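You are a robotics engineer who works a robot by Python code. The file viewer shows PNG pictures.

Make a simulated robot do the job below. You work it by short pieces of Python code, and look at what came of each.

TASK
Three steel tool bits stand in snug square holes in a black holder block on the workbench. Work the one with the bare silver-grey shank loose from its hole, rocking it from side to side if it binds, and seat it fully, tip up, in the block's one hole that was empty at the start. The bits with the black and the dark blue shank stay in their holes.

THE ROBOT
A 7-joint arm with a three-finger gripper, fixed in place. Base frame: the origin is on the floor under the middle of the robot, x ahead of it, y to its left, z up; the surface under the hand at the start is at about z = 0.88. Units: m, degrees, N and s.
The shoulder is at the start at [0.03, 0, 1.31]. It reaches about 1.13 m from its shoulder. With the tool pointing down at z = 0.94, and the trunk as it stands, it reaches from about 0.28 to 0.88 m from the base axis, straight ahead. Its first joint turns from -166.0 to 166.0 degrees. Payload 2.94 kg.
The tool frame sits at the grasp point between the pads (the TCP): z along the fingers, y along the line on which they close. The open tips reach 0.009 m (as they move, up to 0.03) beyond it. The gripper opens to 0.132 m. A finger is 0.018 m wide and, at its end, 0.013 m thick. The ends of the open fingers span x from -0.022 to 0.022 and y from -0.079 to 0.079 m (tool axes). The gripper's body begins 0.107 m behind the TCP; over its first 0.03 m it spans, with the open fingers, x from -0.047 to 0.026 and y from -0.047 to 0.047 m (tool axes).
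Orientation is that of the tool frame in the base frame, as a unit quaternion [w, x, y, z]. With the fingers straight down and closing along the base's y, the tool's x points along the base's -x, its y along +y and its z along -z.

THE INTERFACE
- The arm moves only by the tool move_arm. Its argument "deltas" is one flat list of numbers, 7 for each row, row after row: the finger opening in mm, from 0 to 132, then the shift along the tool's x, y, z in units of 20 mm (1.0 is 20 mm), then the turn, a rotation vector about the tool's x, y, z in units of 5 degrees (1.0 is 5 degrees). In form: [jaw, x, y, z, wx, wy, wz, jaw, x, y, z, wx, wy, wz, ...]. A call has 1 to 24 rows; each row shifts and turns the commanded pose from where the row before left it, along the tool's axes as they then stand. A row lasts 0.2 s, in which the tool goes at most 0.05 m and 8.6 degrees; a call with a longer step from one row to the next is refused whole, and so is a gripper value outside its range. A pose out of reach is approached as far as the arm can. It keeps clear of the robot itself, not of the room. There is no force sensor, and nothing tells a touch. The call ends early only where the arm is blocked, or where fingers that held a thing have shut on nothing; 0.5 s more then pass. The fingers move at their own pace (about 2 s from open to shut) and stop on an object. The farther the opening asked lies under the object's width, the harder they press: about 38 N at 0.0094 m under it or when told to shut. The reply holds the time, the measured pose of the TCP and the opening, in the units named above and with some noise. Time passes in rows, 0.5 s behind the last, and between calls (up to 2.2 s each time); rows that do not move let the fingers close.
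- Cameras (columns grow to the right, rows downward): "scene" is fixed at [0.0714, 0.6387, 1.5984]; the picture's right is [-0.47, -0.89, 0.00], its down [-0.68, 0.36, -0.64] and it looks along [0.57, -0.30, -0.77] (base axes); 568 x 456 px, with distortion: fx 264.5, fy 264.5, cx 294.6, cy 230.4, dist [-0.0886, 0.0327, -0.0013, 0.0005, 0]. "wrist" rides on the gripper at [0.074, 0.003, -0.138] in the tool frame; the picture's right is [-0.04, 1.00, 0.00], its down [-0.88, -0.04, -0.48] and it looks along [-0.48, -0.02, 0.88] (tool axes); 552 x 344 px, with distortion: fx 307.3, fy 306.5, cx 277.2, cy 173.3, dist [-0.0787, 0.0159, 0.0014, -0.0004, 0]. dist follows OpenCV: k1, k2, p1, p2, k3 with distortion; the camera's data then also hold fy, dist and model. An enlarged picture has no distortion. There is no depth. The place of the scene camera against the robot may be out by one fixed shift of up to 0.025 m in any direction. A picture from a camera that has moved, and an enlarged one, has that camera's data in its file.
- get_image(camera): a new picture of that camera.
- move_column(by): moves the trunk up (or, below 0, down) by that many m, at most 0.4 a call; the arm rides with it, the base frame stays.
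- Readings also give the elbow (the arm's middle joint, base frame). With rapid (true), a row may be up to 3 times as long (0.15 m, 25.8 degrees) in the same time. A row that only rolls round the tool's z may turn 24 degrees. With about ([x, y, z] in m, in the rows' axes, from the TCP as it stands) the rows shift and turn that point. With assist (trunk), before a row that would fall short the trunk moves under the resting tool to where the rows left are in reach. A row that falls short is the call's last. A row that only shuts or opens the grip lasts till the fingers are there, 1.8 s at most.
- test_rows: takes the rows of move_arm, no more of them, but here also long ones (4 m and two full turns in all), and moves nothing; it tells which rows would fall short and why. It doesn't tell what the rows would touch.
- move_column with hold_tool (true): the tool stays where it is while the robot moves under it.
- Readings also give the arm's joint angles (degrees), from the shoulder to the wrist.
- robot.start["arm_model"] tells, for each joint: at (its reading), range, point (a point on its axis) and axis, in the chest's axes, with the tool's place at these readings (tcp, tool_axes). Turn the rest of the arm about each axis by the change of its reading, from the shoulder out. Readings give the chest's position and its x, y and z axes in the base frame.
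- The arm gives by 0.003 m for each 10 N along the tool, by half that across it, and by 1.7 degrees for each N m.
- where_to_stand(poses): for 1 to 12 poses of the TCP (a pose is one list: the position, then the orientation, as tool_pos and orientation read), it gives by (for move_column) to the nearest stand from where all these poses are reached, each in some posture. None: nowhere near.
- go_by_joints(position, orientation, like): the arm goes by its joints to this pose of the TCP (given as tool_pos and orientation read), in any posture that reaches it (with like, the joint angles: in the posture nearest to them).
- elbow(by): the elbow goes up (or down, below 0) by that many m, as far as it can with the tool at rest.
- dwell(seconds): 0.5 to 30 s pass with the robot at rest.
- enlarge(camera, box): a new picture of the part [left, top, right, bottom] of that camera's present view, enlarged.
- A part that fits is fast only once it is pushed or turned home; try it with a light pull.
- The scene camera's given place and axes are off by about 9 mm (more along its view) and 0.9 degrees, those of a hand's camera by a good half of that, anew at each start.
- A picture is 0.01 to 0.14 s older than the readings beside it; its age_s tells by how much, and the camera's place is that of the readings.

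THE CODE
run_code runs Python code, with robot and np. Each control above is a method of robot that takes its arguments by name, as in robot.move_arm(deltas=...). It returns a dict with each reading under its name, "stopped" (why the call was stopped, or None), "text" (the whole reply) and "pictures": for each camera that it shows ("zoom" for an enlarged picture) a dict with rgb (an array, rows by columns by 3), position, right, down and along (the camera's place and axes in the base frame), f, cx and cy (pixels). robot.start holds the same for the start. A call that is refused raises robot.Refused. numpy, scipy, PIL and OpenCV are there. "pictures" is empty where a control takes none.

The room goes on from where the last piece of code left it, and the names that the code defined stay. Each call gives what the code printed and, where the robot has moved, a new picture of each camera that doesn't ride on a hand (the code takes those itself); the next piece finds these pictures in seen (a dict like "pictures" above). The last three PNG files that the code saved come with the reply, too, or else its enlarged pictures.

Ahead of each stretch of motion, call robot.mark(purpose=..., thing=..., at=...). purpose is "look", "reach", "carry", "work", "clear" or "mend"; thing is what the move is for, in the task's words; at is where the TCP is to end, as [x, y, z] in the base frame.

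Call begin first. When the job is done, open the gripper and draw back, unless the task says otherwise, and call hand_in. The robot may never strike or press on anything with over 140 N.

Request:
begin()

```text
The code runs in /workdir/runs/start0.
clock: 0.0
tool_pos: [0.6513, 0.0399, 1.112]
orientation: [-0.002, 0.0, 1.0, -0.001]
finger_gap: 0.1322
joint angles: [-3.6, 23.1, 25.5, 83.8, 0.0, 47.3, 3.6]
elbow: [0.3142, 0.0189, 1.6307]
trunk travel left (down, up): [-0.373, 0.167]
chest position: [0.0065, 0.0011, 1.3097]
chest axes: [[1.0, 0.0, -0.0053], [0.0, 1.0, -0.0013], [0.0053, 0.0013, 1.0]]
at 0 s; pictures: scene
```

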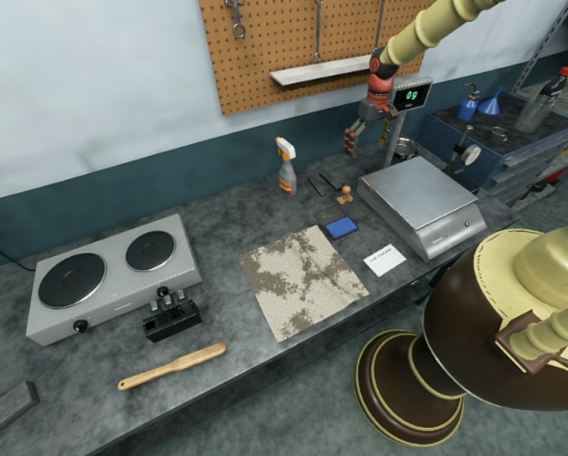

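```python
from PIL import Image
print(robot.start.keys())
print(robot.start['arm_model'])
r=robot.enlarge(camera='scene',box=[125,270,220,350])
z=r['pictures']['zoom']
print({k:v for k,v in z.items() if k!='rgb'}, z['rgb'].shape)
Z0=z
Image.fromarray(z['rgb']).save('z0.png')
r=robot.get_image(camera='wrist')
w=r['pictures']['wrist']
print({k:v for k,v in w.items() if k!='rgb'})
Image.fromarray(w['rgb']).save('w0.png')
print({k:v for k,v in robot.start['pictures']['scene'].items() if k!='rgb'})
```

```text
dict_keys(['stopped', 'text', 'clock', 'tool_pos', 'orientation', 'finger_gap', 'joint angles', 'elbow', 'trunk travel left (down, up)', 'chest position', 'chest axes', 'pictures', 'arm_model'])
{'at': [-3.56, 23.1, 25.54, 83.83, 0.0, 47.29, 3.56], 'range': [[-164.0, 164.0], [-84.0, 118.0], [-26.0, 95.0], [2.0, 147.0], [-164.0, 164.0], [-115.0, 115.0], [-172.0, 172.0]], 'point': [[0.0239, -0.0015, -0.1768], [0.023, -0.0017, 0.0012], [0.1095, 0.0035, 0.2074], [0.3037, 0.0155, 0.325], [0.4293, 0.0234, 0.2671], [0.637, 0.0365, 0.0787], [0.6376, 0.0366, 0.0087]], 'axis': [[0.0053, 0.0013, -1.0], [-0.0622, 0.9981, 0.001], [-0.0622, 0.9981, 0.001], [-0.0622, 0.9981, 0.001], [0.7398, 0.0467, -0.6712], [-0.0622, 0.9981, 0.0009], [0.0095, 0.0015, -1.0]], 'slides': [False, False, False, False, False, False, False], 'tcp': [0.6395, 0.0369, -0.1893], 'tool_axes': [[-1.0, 0.0, -0.0095], [0.0, 1.0, 0.0015], [0.0095, 0.0015, -1.0]]}
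{'position': array([0.0714, 0.6387, 1.5984]), 'right': array([-0.4656, -0.885 ,  0.    ]), 'down': array([-0.6798,  0.3576, -0.6403]), 'along': array([ 0.5667, -0.2981, -0.7681]), 'f': 1397.3, 'cx': 953.3, 'cy': -211.3, 'age_s': 0.116} (453, 568, 3)
{'position': array([0.5777, 0.0431, 1.2474]), 'right': array([ 0.0438,  0.9991, -0.0019]), 'down': array([ 0.8787, -0.0376,  0.4759]), 'along': array([ 0.4753, -0.0226, -0.8795]), 'f': 307.3, 'cx': 277.2, 'cy': 173.3, 'fy': 306.5, 'dist': array([-0.0787,  0.0159,  0.0014, -0.0004,  0.    ]), 'model': 'radial', 'age_s': 0.093}
{'position': array([0.0714, 0.6387, 1.5984]), 'right': array([-0.4656, -0.885 ,  0.    ]), 'down': array([-0.6798,  0.3576, -0.6403]), 'along': array([ 0.5667, -0.2981, -0.7681]), 'f': 264.5, 'cx': 294.6, 'cy': 230.4, 'fy': 264.5, 'dist': array([-0.0886,  0.0327, -0.0013,  0.0005,  0.    ]), 'model': 'radial', 'age_s': 0.116}
at 0 s; pictures: z0.png, w0.png
```

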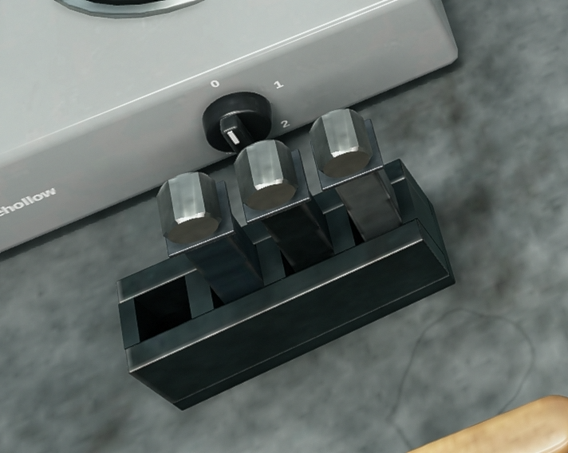

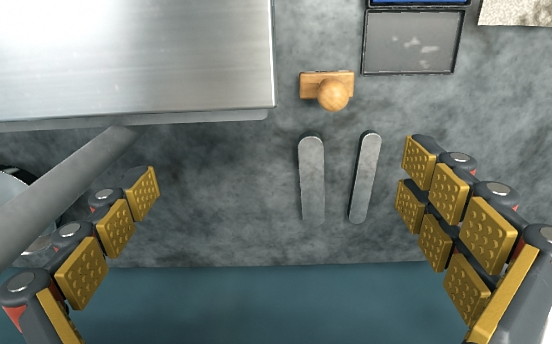

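```python
import cv2
def ray(p,u,v):
    if 'dist' in p and p['dist'] is not None:
        K=np.array([[p['f'],0,p['cx']],[0,p.get('fy',p['f']),p['cy']],[0,0,1.]])
        x,y=cv2.undistortPoints(np.array([[[u,v]]],float),K,np.array(p['dist'],float))[0,0]
    else:
        x,y=(u-p['cx'])/p['f'],(v-p['cy'])/p['f']
    d=np.array(p['right'])*x+np.array(p['down'])*y+np.array(p['along'])
    return np.array(p['position']),d/np.linalg.norm(d)
def hit(p,u,v,z):
    o,d=ray(p,u,v); return o+d*(z-o[2])/d[2]
def proj(p,P):
    q=np.array(P,float)-np.array(p['position'])
    c=np.array([q@p['right'],q@p['down'],q@p['along']])
    if 'dist' in p and p['dist'] is not None:
        K=np.array([[p['f'],0,p['cx']],[0,p.get('fy',p['f']),p['cy']],[0,0,1.]])
        return cv2.projectPoints(c[None],np.zeros(3),np.zeros(3),K,np.array(p['dist'],float))[0][0,0]
    return np.array([p['cx']+p['f']*c[0]/c[2],p['cy']+p['f']*c[1]/c[2]])
def save(p,name,s=2,gamma=1.0):
    a=(255*(p['rgb']/255.)**gamma).astype(np.uint8)
    im=Image.fromarray(a); im.resize((int(im.width*s),int(im.height*s)),Image.BICUBIC).save(name)
save(Z0,'z0.png',2,0.55)
for n,(u,v) in dict(a=(182,409),b=(455,283)).items(): print(n,hit(Z0,u,v,0.88))
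for h in (0.91,0.92,0.93,0.94,0.95):
  print(h,[hit(Z0,u,v,h).round(3) for (u,v) in [(130,372),(422,239),(118,281),(400,158)]])
r=robot.enlarge(camera='scene',box=[0,170,284,400])
Z1=r['pictures']['zoom']; save(Z1,'z1.png',2,0.8)
```

```text
a [0.42770047 0.87706085 0.88      ]
b [0.42695572 0.74271598 0.88      ]
0.91 [array([0.442, 0.886, 0.91 ]), array([0.442, 0.747, 0.91 ]), array([0.491, 0.886, 0.91 ]), array([0.491, 0.747, 0.91 ])]
0.92 [array([0.437, 0.883, 0.92 ]), array([0.437, 0.746, 0.92 ]), array([0.485, 0.882, 0.92 ]), array([0.485, 0.745, 0.92 ])]
0.93 [array([0.431, 0.879, 0.93 ]), array([0.431, 0.744, 0.93 ]), array([0.479, 0.879, 0.93 ]), array([0.479, 0.743, 0.93 ])]
0.94 [array([0.426, 0.876, 0.94 ]), array([0.426, 0.743, 0.94 ]), array([0.473, 0.875, 0.94 ]), array([0.473, 0.742, 0.94 ])]
0.95 [array([0.42 , 0.872, 0.95 ]), array([0.421, 0.741, 0.95 ]), array([0.467, 0.872, 0.95 ]), array([0.467, 0.74 , 0.95 ])]
at 0 s; pictures: z0.png, z1.png
```

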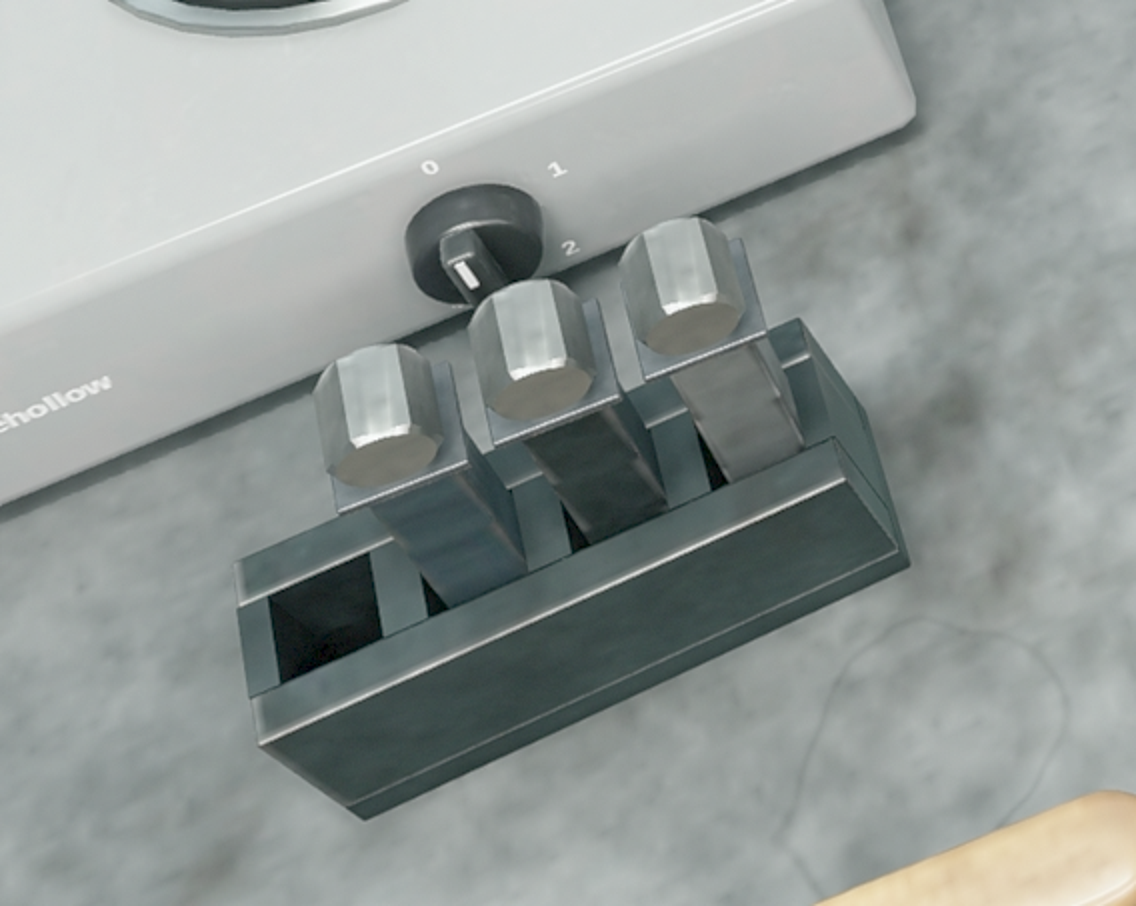

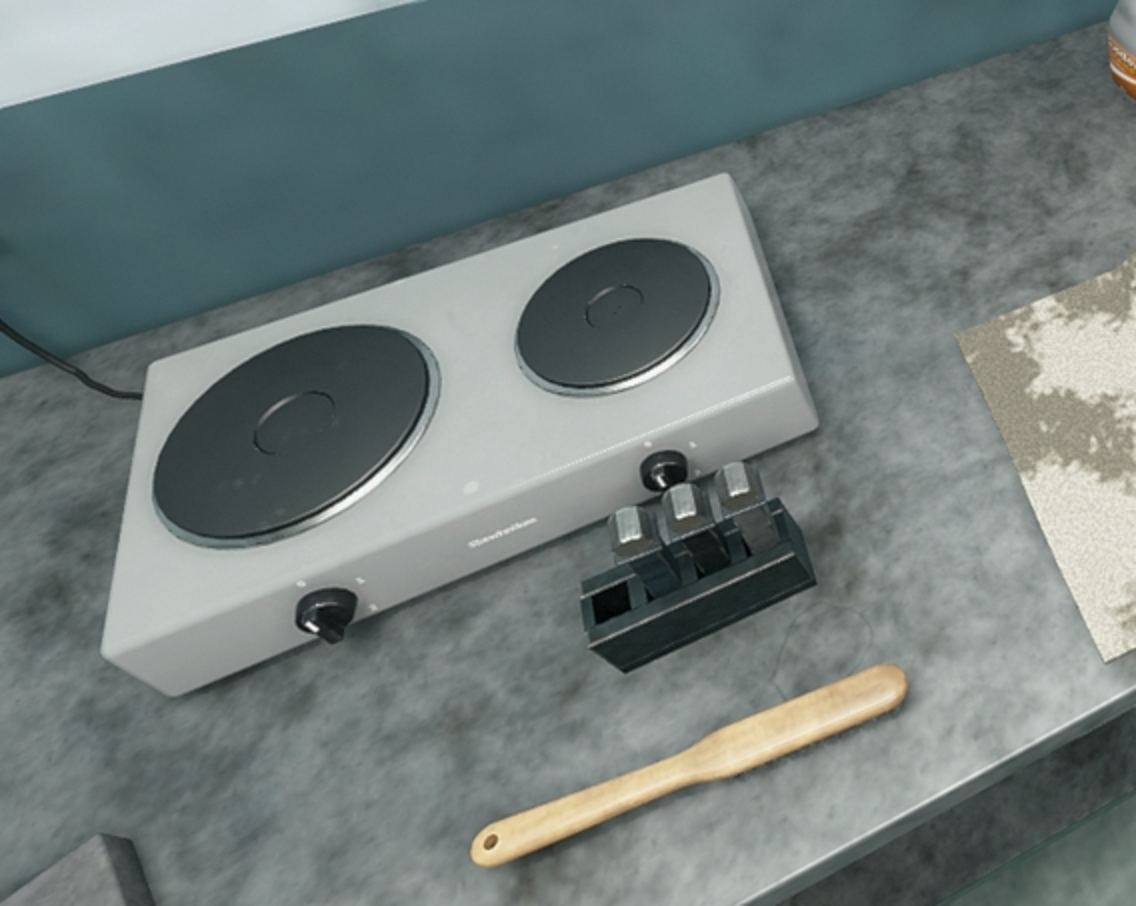

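```python
H=lambda u,v,z:hit(Z0,u/2-.25,v/2-.25,z).round(4)
zt=0.937
print('hole',[H(*p,zt) for p in [(268,597),(369,553),(383,637),(277,685)]])
print('dividers',[H(*p,zt) for p in [(427,617),(527,572),(572,552),(668,508),(710,490),(803,447),(835,435)]])
print('shank left',[H(*p,zt) for p in [(450,606),(590,543),(728,483)]])
for z in (0.97,0.98,0.99,1.0,1.01):
    print(z,'collar',[H(*p,z) for p in [(645,380),(766,333),(742,240),(494,447),(618,396),(339,512),(467,463)]])
from scipy.spatial.transform import Rotation as R
def q_of(M): 
    x,y,z,w=R.from_matrix(M).as_quat(); return [w,x,y,z]
def M_of(q): return R.from_quat([q[1],q[2],q[3],q[0]]).as_matrix()
D=np.diag([-1.,1,-1])
def Rz(a): return R.from_euler('z',a,degrees=True).as_matrix()
for yaw in (90,-90,0):
    q=q_of(Rz(yaw)@D)
    r=robot.where_to_stand(poses=[[0.45,0.76,0.97]+q,[0.45,0.76,1.1]+q,[0.45,0.86,1.08]+q,[0.45,0.86,0.96]+q])
    print(yaw,r['text'])
r=robot.enlarge(camera='scene',box=[165,282,207,322]); Z2=r['pictures']['zoom']; save(Z2,'z2.png',2,0.6)
r=robot.enlarge(camera='scene',box=[140,294,182,336]); Z3=r['pictures']['zoom']; save(Z3,'z3.png',2,0.45)
```

```text
hole [array([0.4622, 0.8707, 0.937 ]), array([0.4621, 0.848 , 0.937 ]), array([0.4398, 0.8481, 0.937 ]), array([0.4397, 0.8716, 0.937 ])]
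dividers [array([0.4399, 0.8383, 0.937 ]), array([0.4399, 0.8155, 0.937 ]), array([0.4398, 0.8051, 0.937 ]), array([0.44  , 0.7825, 0.937 ]), array([0.4398, 0.7725, 0.937 ]), array([0.4401, 0.75  , 0.937 ]), array([0.4395, 0.7423, 0.937 ])]
shank left [array([0.44 , 0.833, 0.937]), array([0.4401, 0.8008, 0.937 ]), array([0.4396, 0.7683, 0.937 ])]
0.97 collar [array([0.4555, 0.7735, 0.97  ]), array([0.4541, 0.7455, 0.97  ]), array([0.4811, 0.745 , 0.97  ]), array([0.4552, 0.808 , 0.97  ]), array([0.4545, 0.78  , 0.97  ]), array([0.4558, 0.8422, 0.97  ]), array([0.4541, 0.8142, 0.97  ])]
0.98 collar [array([0.4494, 0.7714, 0.98  ]), array([0.448 , 0.7438, 0.98  ]), array([0.4746, 0.7433, 0.98  ]), array([0.4491, 0.8053, 0.98  ]), array([0.4484, 0.7777, 0.98  ]), array([0.4497, 0.8389, 0.98  ]), array([0.448 , 0.8114, 0.98  ])]
0.99 collar [array([0.4433, 0.7692, 0.99  ]), array([0.4419, 0.7421, 0.99  ]), array([0.4681, 0.7416, 0.99  ]), array([0.443 , 0.8026, 0.99  ]), array([0.4423, 0.7755, 0.99  ]), array([0.4435, 0.8357, 0.99  ]), array([0.4419, 0.8087, 0.99  ])]
1.0 collar [array([0.4372, 0.7671, 1.    ]), array([0.4358, 0.7404, 1.    ]), array([0.4616, 0.7399, 1.    ]), array([0.4369, 0.7999, 1.    ]), array([0.4362, 0.7732, 1.    ]), array([0.4374, 0.8325, 1.    ]), array([0.4359, 0.8059, 1.    ])]
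1.01 collar [array([0.4311, 0.7649, 1.01  ]), array([0.4297, 0.7387, 1.01  ]), array([0.4551, 0.7382, 1.01  ]), array([0.4308, 0.7972, 1.01  ]), array([0.4301, 0.771 , 1.01  ]), array([0.4313, 0.8292, 1.01  ]), array([0.4298, 0.8031, 1.01  ])]
90 by: None
-90 by: None
0 by: None
at 0 s; pictures: scene, z2.png, z3.png
```

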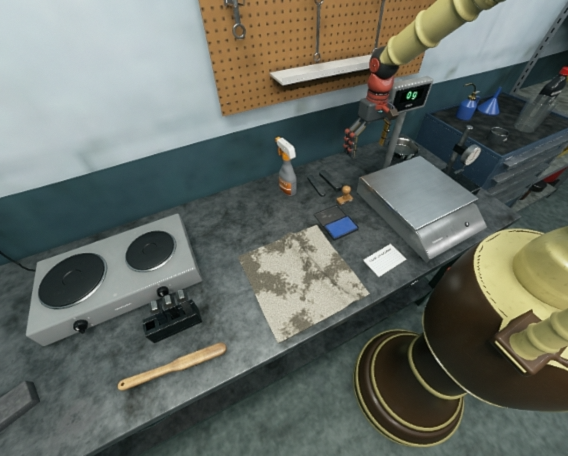

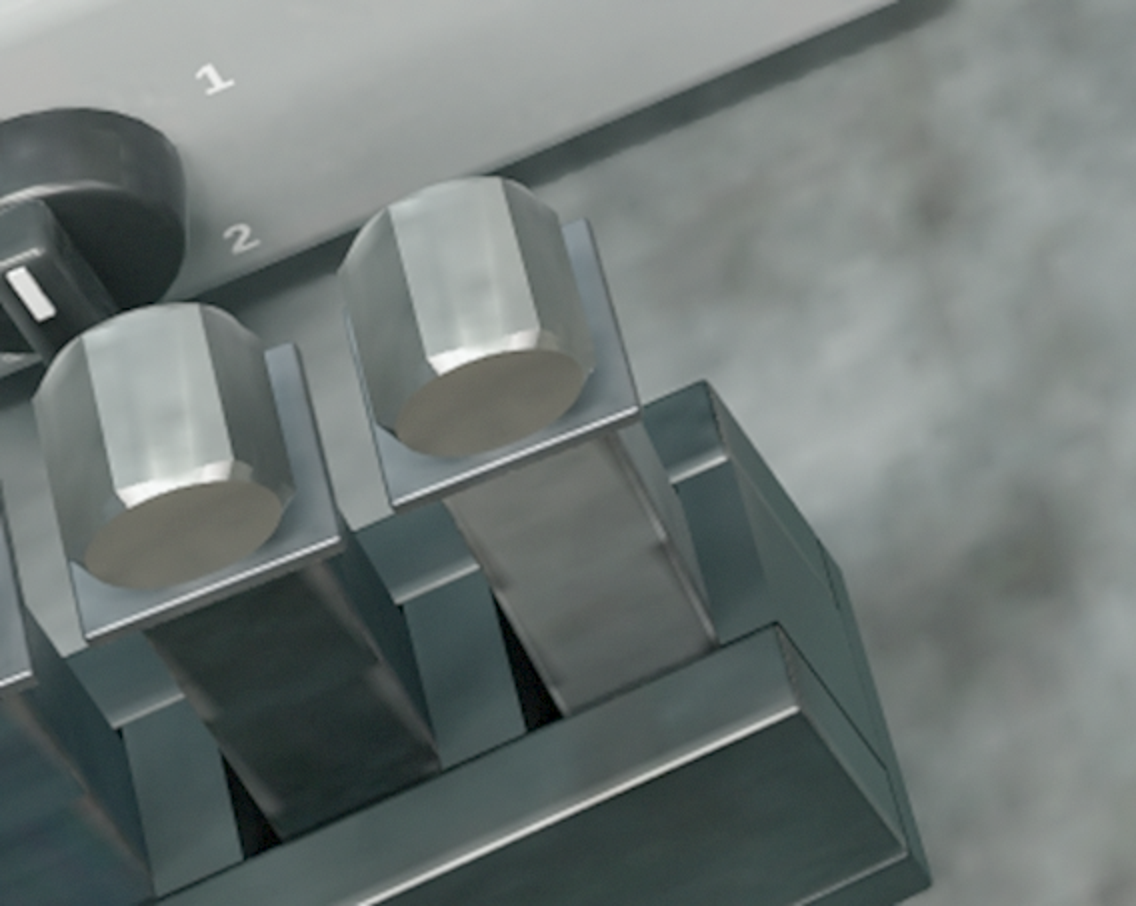

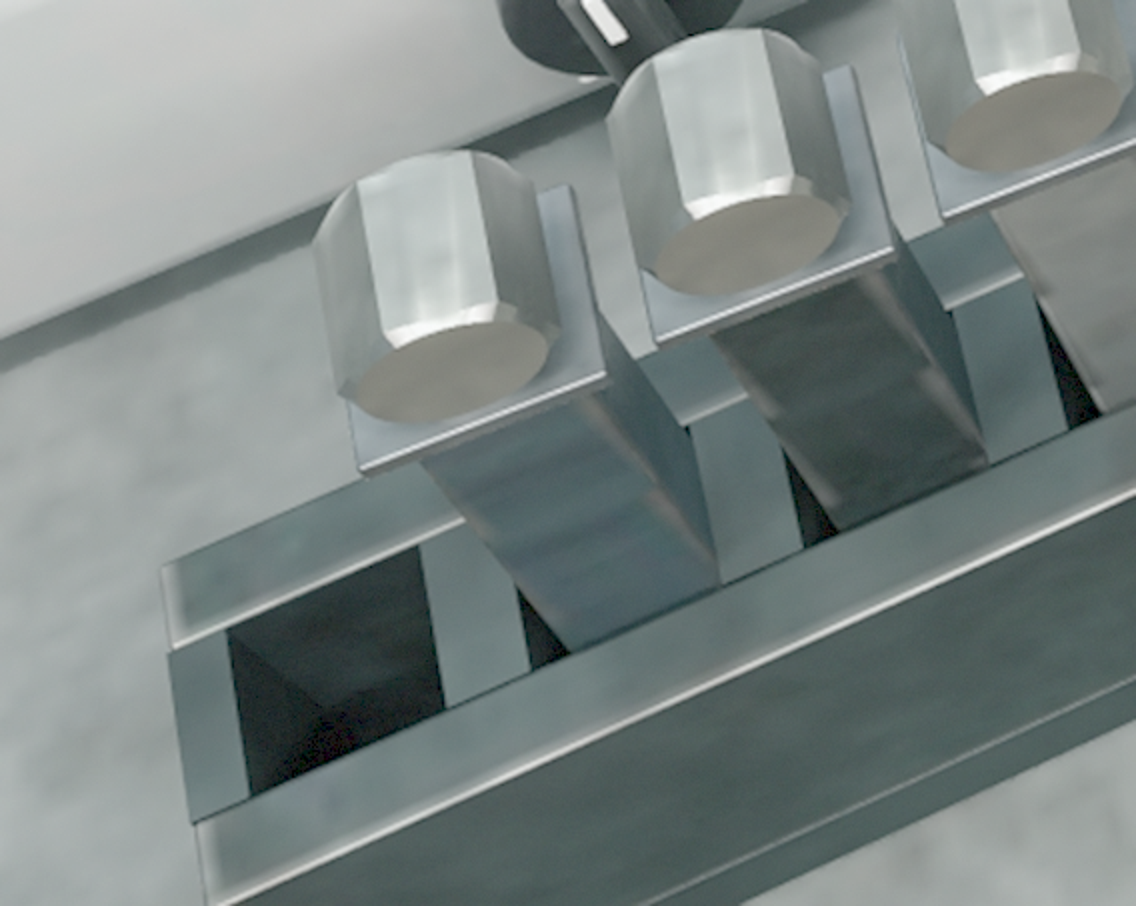

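```python
r=robot.enlarge(camera='scene',box=[325,75,415,165]); Z4=r['pictures']['zoom']; save(Z4,'z4.png',2,0.7)
r=robot.enlarge(camera='scene',box=[290,165,385,245]); Z5=r['pictures']['zoom']; save(Z5,'z5.png',2,0.7)
r=robot.enlarge(camera='wrist',box=[270,0,552,240]); W5=r['pictures']['zoom']; save(W5,'w5.png',2,0.8)
W0=w
print(Z5['rgb'].shape,W5['rgb'].shape)
```

```text
(453, 568, 3) (347, 552, 3)
at 0 s; pictures: z4.png, z5.png, w5.png
```

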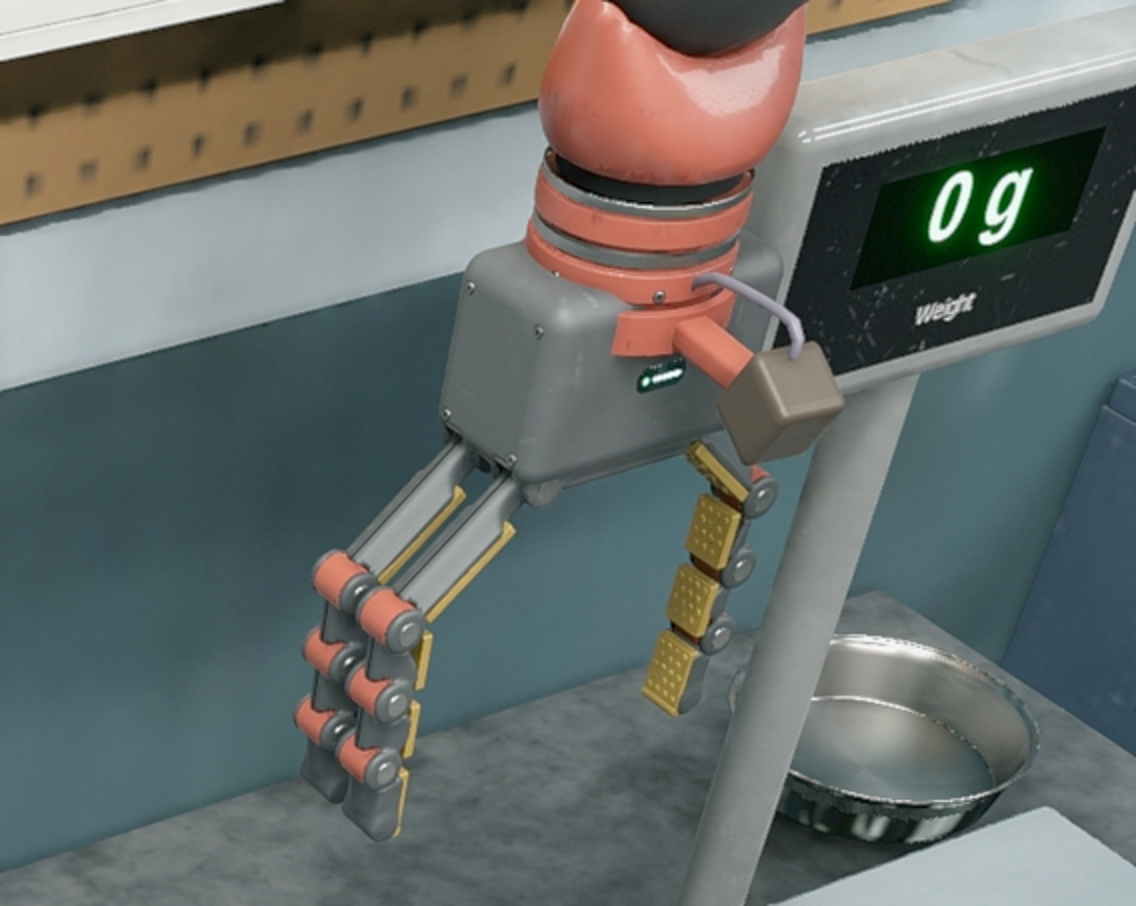

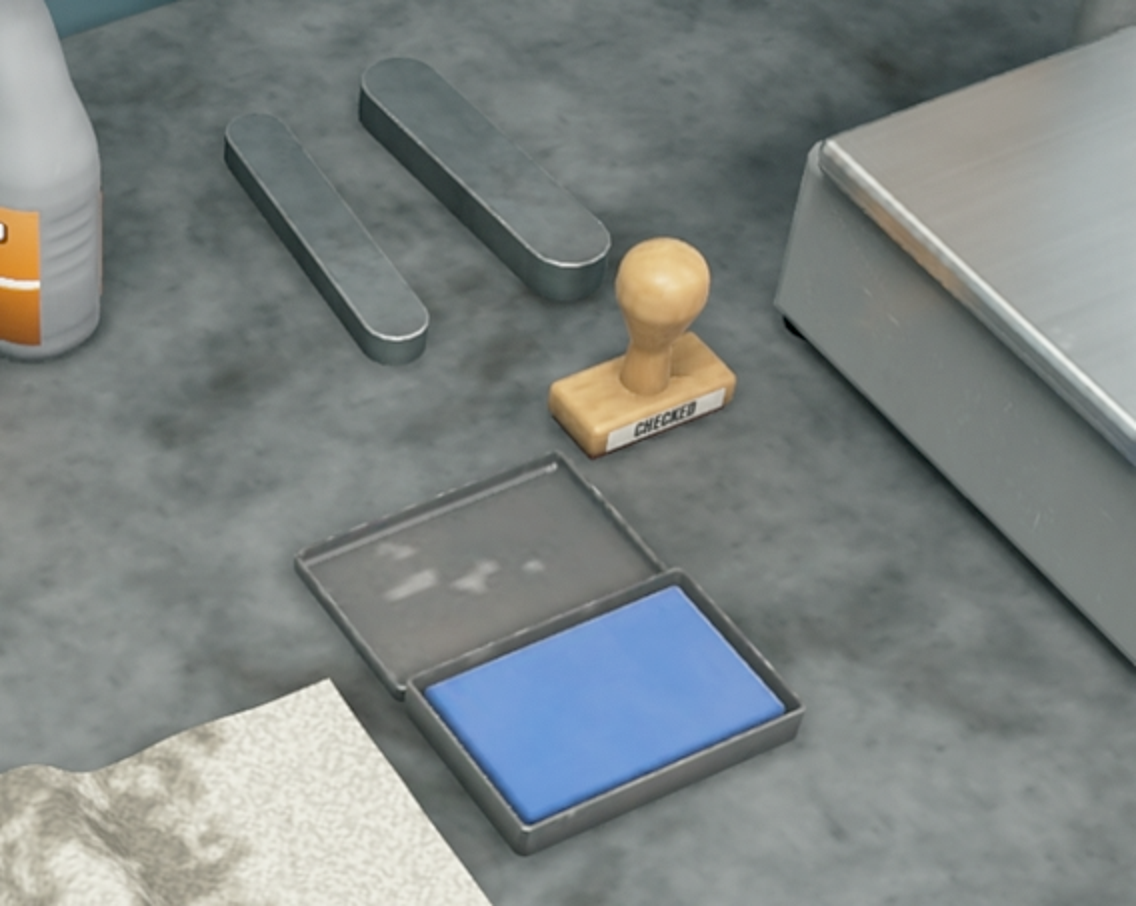

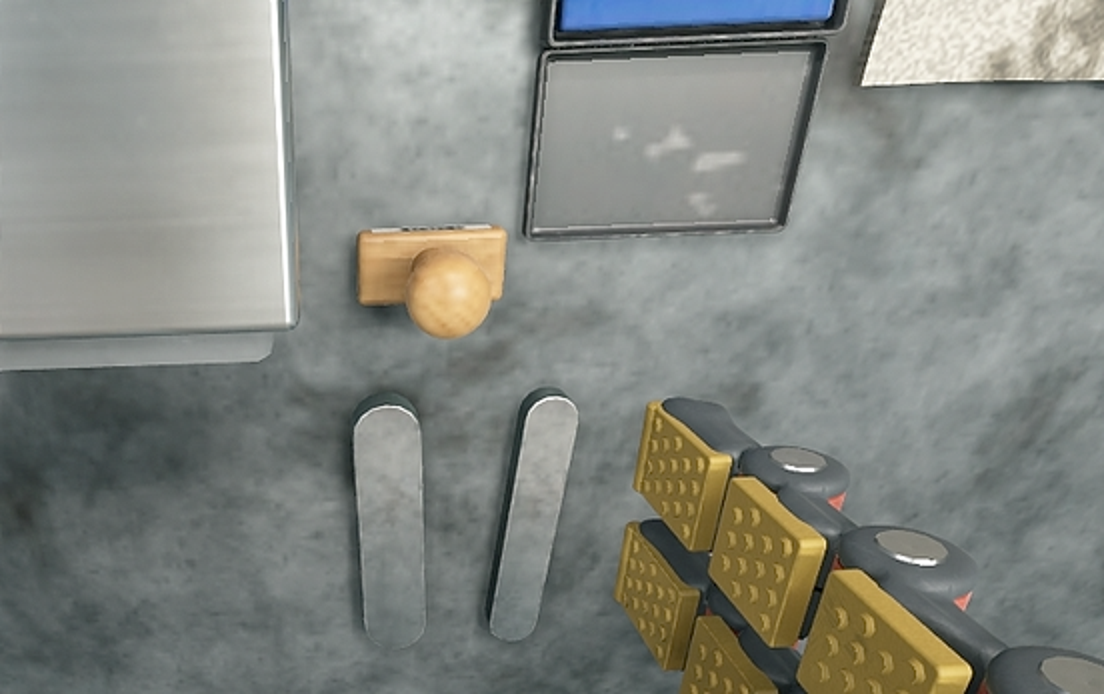

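```python
def tri(obs):
    A=np.zeros((3,3));b=np.zeros(3);rs=[]
    for p,u,v in obs:
        o,d=ray(p,u,v);Pm=np.eye(3)-np.outer(d,d);A+=Pm;b+=Pm@o;rs.append((o,Pm))
    X=np.linalg.solve(A,b);return X.round(4),[(Pm@(X-o)).round(4) for o,Pm in rs]
h=lambda u,v:(u/2-.25,v/2-.25)
pairs=dict(mat=((329,679),(862,85)),spot=((534,566),(621,133)),spot2=((412,585),(718,160)),knob=((662,283),(448,293)),lid1=((297,558),(783,230)),lid2=((558,453),(526,238)))
for k,(a,b) in pairs.items():
    print(k,tri([(Z5,*h(*a)),(W5,*h(*b))]),hit(Z5,*h(*a),.881).round(4),hit(W5,*h(*b),.881).round(4))
p0=np.array(robot.start['tool_pos']);M0=M_of(robot.start['orientation'])
for t in [(-.009,-.066,.009),(.009,-.066,.009),(.022,.066,.009),(.004,.066,.009),(-.004,.066,.009),(-.022,.066,.009)]:
    print(t,(proj(Z4,p0+M0@t)*2+.5).round(),(proj(W5,p0+M0@t)*2+.5).round())
am=robot.start['arm_model'];at=np.array(am['at']);rng=np.array(am['range']);pt=np.array(am['point']);ax=np.array(am['axis']);ax/=np.linalg.norm(ax,axis=1)[:,None]
CA=np.array(robot.start['chest axes']).T;CP=np.array(robot.start['chest position'])
def fk(q,dz=0,allp=False):
    Rm=np.eye(3);t=np.zeros(3);ps=[]
    for i in range(7):
        ps.append(Rm@pt[i]+t)
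        Ri=R.from_rotvec(ax[i]*np.radians(q[i]-at[i])).as_matrix()
        t=t+Rm@(pt[i]-Ri@pt[i]);Rm=Rm@Ri
    P=CA@(Rm@np.array(am['tcp'])+t)+CP+[0,0,dz];M=CA@Rm@np.array(am['tool_axes']).T
    if allp: return [CA@p+CP+[0,0,dz] for p in ps]+[P]
    return P,M
from scipy.optimize import least_squares
def ik(P,M,dz,q0):
    def f(q):
        p,m=fk(q,dz);return np.r_[(p-P)*1000,R.from_matrix(m@M.T).as_rotvec()*200,(q-q0)*1e-3]
    s=least_squares(f,np.clip(q0,rng[:,0]+.01,rng[:,1]-.01),bounds=(rng[:,0],rng[:,1]));return s.x,np.linalg.norm(s.fun[:6])
def Rx(a): return R.from_euler('x',a,degrees=True).as_matrix()
def Ry(a): return R.from_euler('y',a,degrees=True).as_matrix()
print(fk(at))
for yaw in (-90,90):
  for th in (22,26,30,35,45):
    for dz in (0,-.07):
      q,e=ik(np.array([.451,.86,1.02]),Rx(th)@Rz(yaw)@D,dz,np.array([-60,50,10,30,0,60,-60-yaw if yaw==90 else 30.]))
      print(yaw,th,dz,q.round(),round(e,1))
```

```text
mat (array([0.5956, 0.2724, 0.8697]), [array([0.0006, 0.0004, 0.0003]), array([-0.0006, -0.0004, -0.0003])]) [0.5866 0.2778 0.881 ] [0.5957 0.266  0.881 ]
spot (array([0.6111, 0.1799, 0.862 ]), [array([-0.0004, -0.0003, -0.0001]), array([0.0004, 0.0003, 0.0001])]) [0.5977 0.192  0.881 ] [0.609  0.1728 0.881 ]
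spot2 (array([0.6229, 0.2225, 0.8632]), [array([0.0003, 0.0002, 0.0001]), array([-0.0003, -0.0002, -0.0001])]) [0.6092 0.2324 0.881 ] [0.6211 0.2144 0.881 ]
knob (array([0.6634, 0.0999, 0.9152]), [array([-0.0008, -0.0005, -0.0003]), array([0.0008, 0.0005, 0.0003])]) [0.6941 0.0732 0.881 ] [0.6713 0.1052 0.881 ]
lid1 (array([0.6508, 0.2535, 0.8678]), [array([0.0021, 0.0011, 0.001 ]), array([-0.0021, -0.0011, -0.001 ])]) [0.6375 0.2599 0.881 ] [0.6504 0.2478 0.881 ]
lid2 (array([0.6528, 0.1428, 0.8625]), [array([-0.0002, -0.0002, -0.0001]), array([0.0002, 0.0002, 0.0001])]) [0.6385 0.1553 0.881 ] [0.6489 0.1378 0.881 ]
(-0.009, -0.066, 0.009) [693. 648.] [-21. 537.]
(0.009, -0.066, 0.009) [726. 672.] [-42. 457.]
(0.022, 0.066, 0.009) [451. 790.] [654. 364.]
(0.004, 0.066, 0.009) [419. 763.] [639. 453.]
(-0.004, 0.066, 0.009) [406. 752.] [633. 490.]
(-0.022, 0.066, 0.009) [375. 726.] [620. 566.]
(array([0.64499671, 0.03775391, 1.11696268]), array([[-1.00005035e+00,  7.95000000e-06,  4.20000000e-03],
       [-1.23500000e-05,  1.00000195e+00,  2.00000000e-04],
       [-4.20000000e-03,  2.00000000e-04, -1.00005230e+00]]))
-90 22 0 [-61.  93. -11.  16.  12.  62. 147.] 2.7
-90 22 -0.07 [-61.  88. -11.  16.  11.  66. 148.] 2.3
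-90 26 0 [-60.  79.   4.  24.  16.  52. 143.] 0.0
-90 26 -0.07 [-60.  74.   4.  25.  15.  56. 144.] 0.0
-90 30 0 [-60.  73.   9.  30.  21.  44. 138.] 0.0
-90 30 -0.07 [-60.  68.   9.  31.  20.  48. 140.] 0.0
-90 35 0 [-59.  68.  12.  36.  30.  36. 129.] 0.0
-90 35 -0.07 [-59.  63.  12.  37.  27.  40. 132.] 0.0
-90 45 0 [-58.  63.  19.  42.  56.  27. 104.] 0.0
-90 45 -0.07 [-58.  57.  18.  45.  50.  29. 110.] 0.0
90 22 0 [-61.  93. -11.  16.  12.  62. -33.] 2.7
90 22 -0.07 [-61.  88. -11.  16.  11.  66. -32.] 2.3
90 26 0 [-60.  79.   4.  24.  16.  52. -37.] 0.0
90 26 -0.07 [-60.  74.   4.  25.  15.  56. -36.] 0.0
90 30 0 [-60.  73.   9.  30.  21.  44. -42.] 0.0
90 30 -0.07 [-60.  68.   9.  31.  20.  48. -40.] 0.0
90 35 0 [-59.  68.  12.  36.  30.  36. -51.] 0.0
90 35 -0.07 [-59.  63.  12.  37.  27.  40. -48.] 0.0
90 45 0 [-58.  63.  19.  42.  56.  27. -77.] 0.0
90 45 -0.07 [-58.  57.  18.  45.  50.  29. -70.] 0.0
at 0 s; pictures: none, as the robot has not moved
```

```python
def adj(p,x):
    q=dict(p);Rm=R.from_rotvec(x[3:6]).as_matrix()
    q['position']=np.array(p['position'])+x[:3]
    for k in('right','down','along'): q[k]=Rm@np.array(p[k])
    return q
obs=[(Z5,h(*pairs[k][0]),hit(W5,*h(*pairs[k][1]),.881),12) for k in('mat','spot','spot2')]
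obs+=[(Z4,h(641,692),p0+M0@[-.009,-.066,.008],3),(Z4,h(676,715),p0+M0@[.009,-.066,.008],3),(Z4,h(401,833),p0+M0@[.022,.066,.008],3)]
def f(x): return np.r_[np.concatenate([(proj(adj(p,x),X)-uv)/s for p,uv,X,s in obs]),x[:3]/.015,x[3:]/np.radians(.6)]
sx=least_squares(f,np.zeros(6)).x;print(sx[:3],np.degrees(sx[3:]),f(sx).round(1))
Za=adj(Z0,sx)
print('base',hit(Za,182,409,.88),hit(Za,455,283,.88))
print('top',[hit(Za,u,v,.937).round(3) for (u,v) in [(130,372),(422,239),(118,281),(400,158)]])
Sa=adj(robot.start['pictures']['scene'],sx)
print('bottle',hit(Sa,288,192,.88),hit(Sa,283,140,1.08),'pole',hit(Sa,387,168,.95))
cmdP=p0.copy();cmdM=M0.copy()
def rows(poses,P=None,M=None):
    P=cmdP if P is None else P;M=cmdM if M is None else M;out=[]
    for p,m,j in poses:
        out+=[float(j)]+list(M.T@(np.array(p)-P)/.02)+list(np.degrees(R.from_matrix(M.T@m).as_rotvec())/5);P=np.array(p);M=m
    return [float(v) for v in out]
def line(P1,M1,j0,j1,n,P=None,M=None):
    P=cmdP if P is None else P;M=cmdM if M is None else M
    v=np.minimum(1,np.minimum(np.arange(n)+.6,n-np.arange(n)-.4)/max(1,min(3.5,n/3)));s=np.cumsum(v)/v.sum()
    rv=R.from_matrix(M.T@M1).as_rotvec()
    return [(P+(np.array(P1)-P)*t,M@R.from_rotvec(rv*t).as_matrix(),j0+(j1-j0)*t) for t in s]
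def go(poses,**k):
    global cmdP,cmdM,last
    last=robot.move_arm(deltas=rows(poses),**k);cmdP=np.array(poses[-1][0]);cmdM=poses[-1][1]
    print(last['text']);print('stopped',last['stopped'],'err mm',((np.array(last['tool_pos'])-cmdP)*1000).round(1),'deg',np.degrees(R.from_matrix(M_of(last['orientation'])@cmdM.T).as_rotvec()).round(2))
    return last
MG=Rx(26)@Rz(-90)@D
path=line([.46,.725,1.115],MG,132,52,20)
print(robot.test_rows(deltas=rows(path))['text'])
q=at.copy()
for p,m,j in path[::2]:
    q,e=ik(p,m,0,q);print(p.round(3),q.round(),round(e,1))
```

```text
[-0.00738348 -0.0058538   0.01563804] [-0.0947448  -0.33234899 -0.34802729] [-0.9  0.3 -0.5 -0.1 -0.5 -0.1  0.3 -0.1 -0.2 -0.   0.5  0.  -0.5 -0.4
  1.  -0.2 -0.6 -0.6]
base [0.43466746 0.87352124 0.88      ] [0.4331793  0.73596634 0.88      ]
top [array([0.435, 0.874, 0.937]), array([0.434, 0.737, 0.937]), array([0.483, 0.873, 0.937]), array([0.483, 0.736, 0.937])]
bottle [0.80739172 0.26809949 0.88      ] [0.87470005 0.2503845  1.08      ] pole [ 0.67691095 -0.13007531  0.95      ]
every row is in reach
[0.649 0.047 1.112] [-4. 25. 25. 83.  0. 48.  5.] 0.0
[0.636 0.096 1.112] [-8. 24. 25. 83.  3. 49. 14.] 0.0
[0.613 0.178 1.113] [-15.  24.  25.  83.   7.  50.  28.] 0.0
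[0.59  0.26  1.113] [-21.  25.  25.  83.  12.  50.  42.] 0.0
[0.567 0.342 1.113] [-27.  27.  24.  82.  17.  49.  55.] 0.0
[0.544 0.423 1.114] [-33.  29.  23.  79.  21.  47.  69.] 0.0
[0.521 0.505 1.114] [-39.  32.  22.  76.  24.  45.  83.] 0.0
[0.499 0.587 1.114] [-45.  36.  20.  72.  26.  42.  99.] 0.0
[0.476 0.669 1.115] [-51.  41.  17.  67.  26.  40. 115.] 0.0
[0.462 0.718 1.115] [-54.  45.  15.  63.  24.  38. 127.] 0.0
at 0 s; pictures: scene
```

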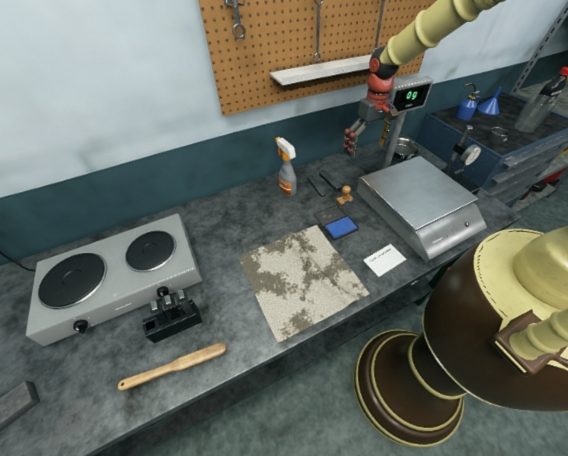

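```python
tgt=[.459,.73,1.108]
robot.mark(purpose='reach',thing='tool bit with the silver-grey shank',at=tgt)
go(line(tgt,MG,132,54,20))
A_r=robot.get_image(camera='wrist');A=A_r['pictures']['wrist'];save(A,'a.png',2,0.7)
print({k:v for k,v in A.items() if k!='rgb'})
c=proj(A,[.459,.80,.96]);print(c)
```

```text
clock: 5.2
tool_pos: [0.4581, 0.7301, 1.1095]
orientation: [-0.158, 0.687, 0.691, 0.16]
finger_gap: 0.0539
joint angles: [-55.1, 43.8, 16.0, 63.5, 24.4, 37.1, 127.8]
elbow: [0.2417, 0.302, 1.5479]
joints allow a turn about the tool's z of: [40.0, -300.0]
trunk travel left (down, up): [-0.373, 0.167]
chest position: [0.0049, 0.0084, 1.3092]
chest axes: [[1.0, 0.0, -0.0039], [0.0, 1.0, -0.0059], [0.0039, 0.0059, 1.0]]
stopped None err mm [-0.9  0.1  1.5] deg [-0.01 -0.23  0.28]
{'position': array([0.4593, 0.7351, 1.264 ]), 'right': array([ 0.9992, -0.0354, -0.0151]), 'down': array([-0.0348, -0.9985,  0.042 ]), 'along': array([-0.0166, -0.0414, -0.999 ]), 'f': 307.3, 'cx': 277.2, 'cy': 173.3, 'fy': 306.5, 'dist': array([-0.0787,  0.0159,  0.0014, -0.0004,  0.    ]), 'model': 'radial', 'age_s': 0.093}
[279.2146615   94.81954412]
at 5 s; pictures: scene, a.png
```

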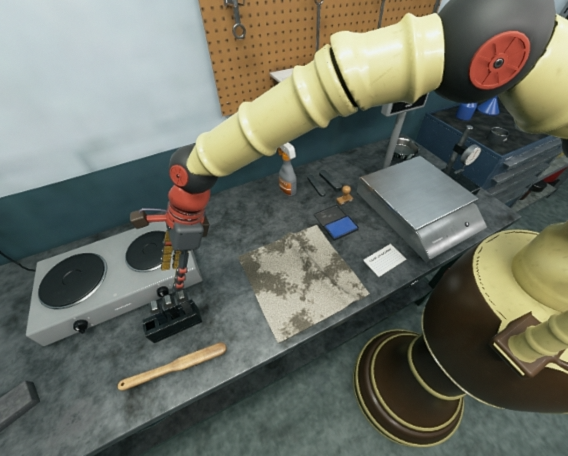

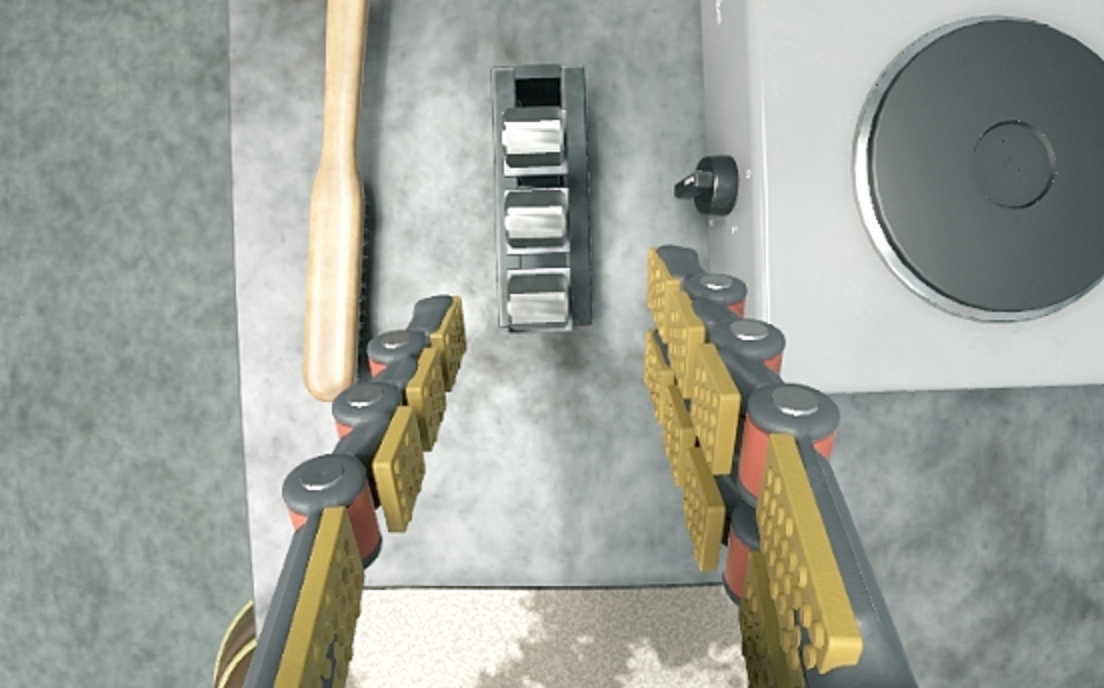

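```python
def zoom(cam,box,name=None,g=0.7):
    r=robot.enlarge(camera=cam,box=[int(b) for b in box]);p=r['pictures']['zoom']
    if name: save(p,name,2,g)
    return p
A1=zoom('wrist',[215,22,325,91],'a1.png',.55)
A2=zoom('wrist',[205,105,355,199],'a2.png',.8)
S1=zoom('scene',[130,248,230,348],'s1.png',.6)
for p in(A1,A2,S1):print({k:v for k,v in p.items() if k!='rgb'})
print(A_r.keys())
```

```text
{'position': array([0.4593, 0.7351, 1.264 ]), 'right': array([ 0.9992, -0.0354, -0.0151]), 'down': array([-0.0348, -0.9985,  0.042 ]), 'along': array([-0.0166, -0.0414, -0.999 ]), 'f': 1470.9, 'cx': 311.0, 'cy': 744.0, 'age_s': 0.093}
{'position': array([0.4593, 0.7351, 1.264 ]), 'right': array([ 0.9992, -0.0354, -0.0151]), 'down': array([-0.0348, -0.9985,  0.042 ]), 'along': array([-0.0166, -0.0414, -0.999 ]), 'f': 1119.2, 'cx': 265.5, 'cy': 252.1, 'age_s': 0.093}
{'position': array([0.0714, 0.6387, 1.5984]), 'right': array([-0.4656, -0.885 ,  0.    ]), 'down': array([-0.6798,  0.3576, -0.6403]), 'along': array([ 0.5667, -0.2981, -0.7681]), 'f': 1134.6, 'cx': 793.4, 'cy': -76.2, 'age_s': 0.116}
dict_keys(['stopped', 'text', 'taken', 'pictures'])
at 5 s; pictures: a1.png, a2.png, s1.png
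```

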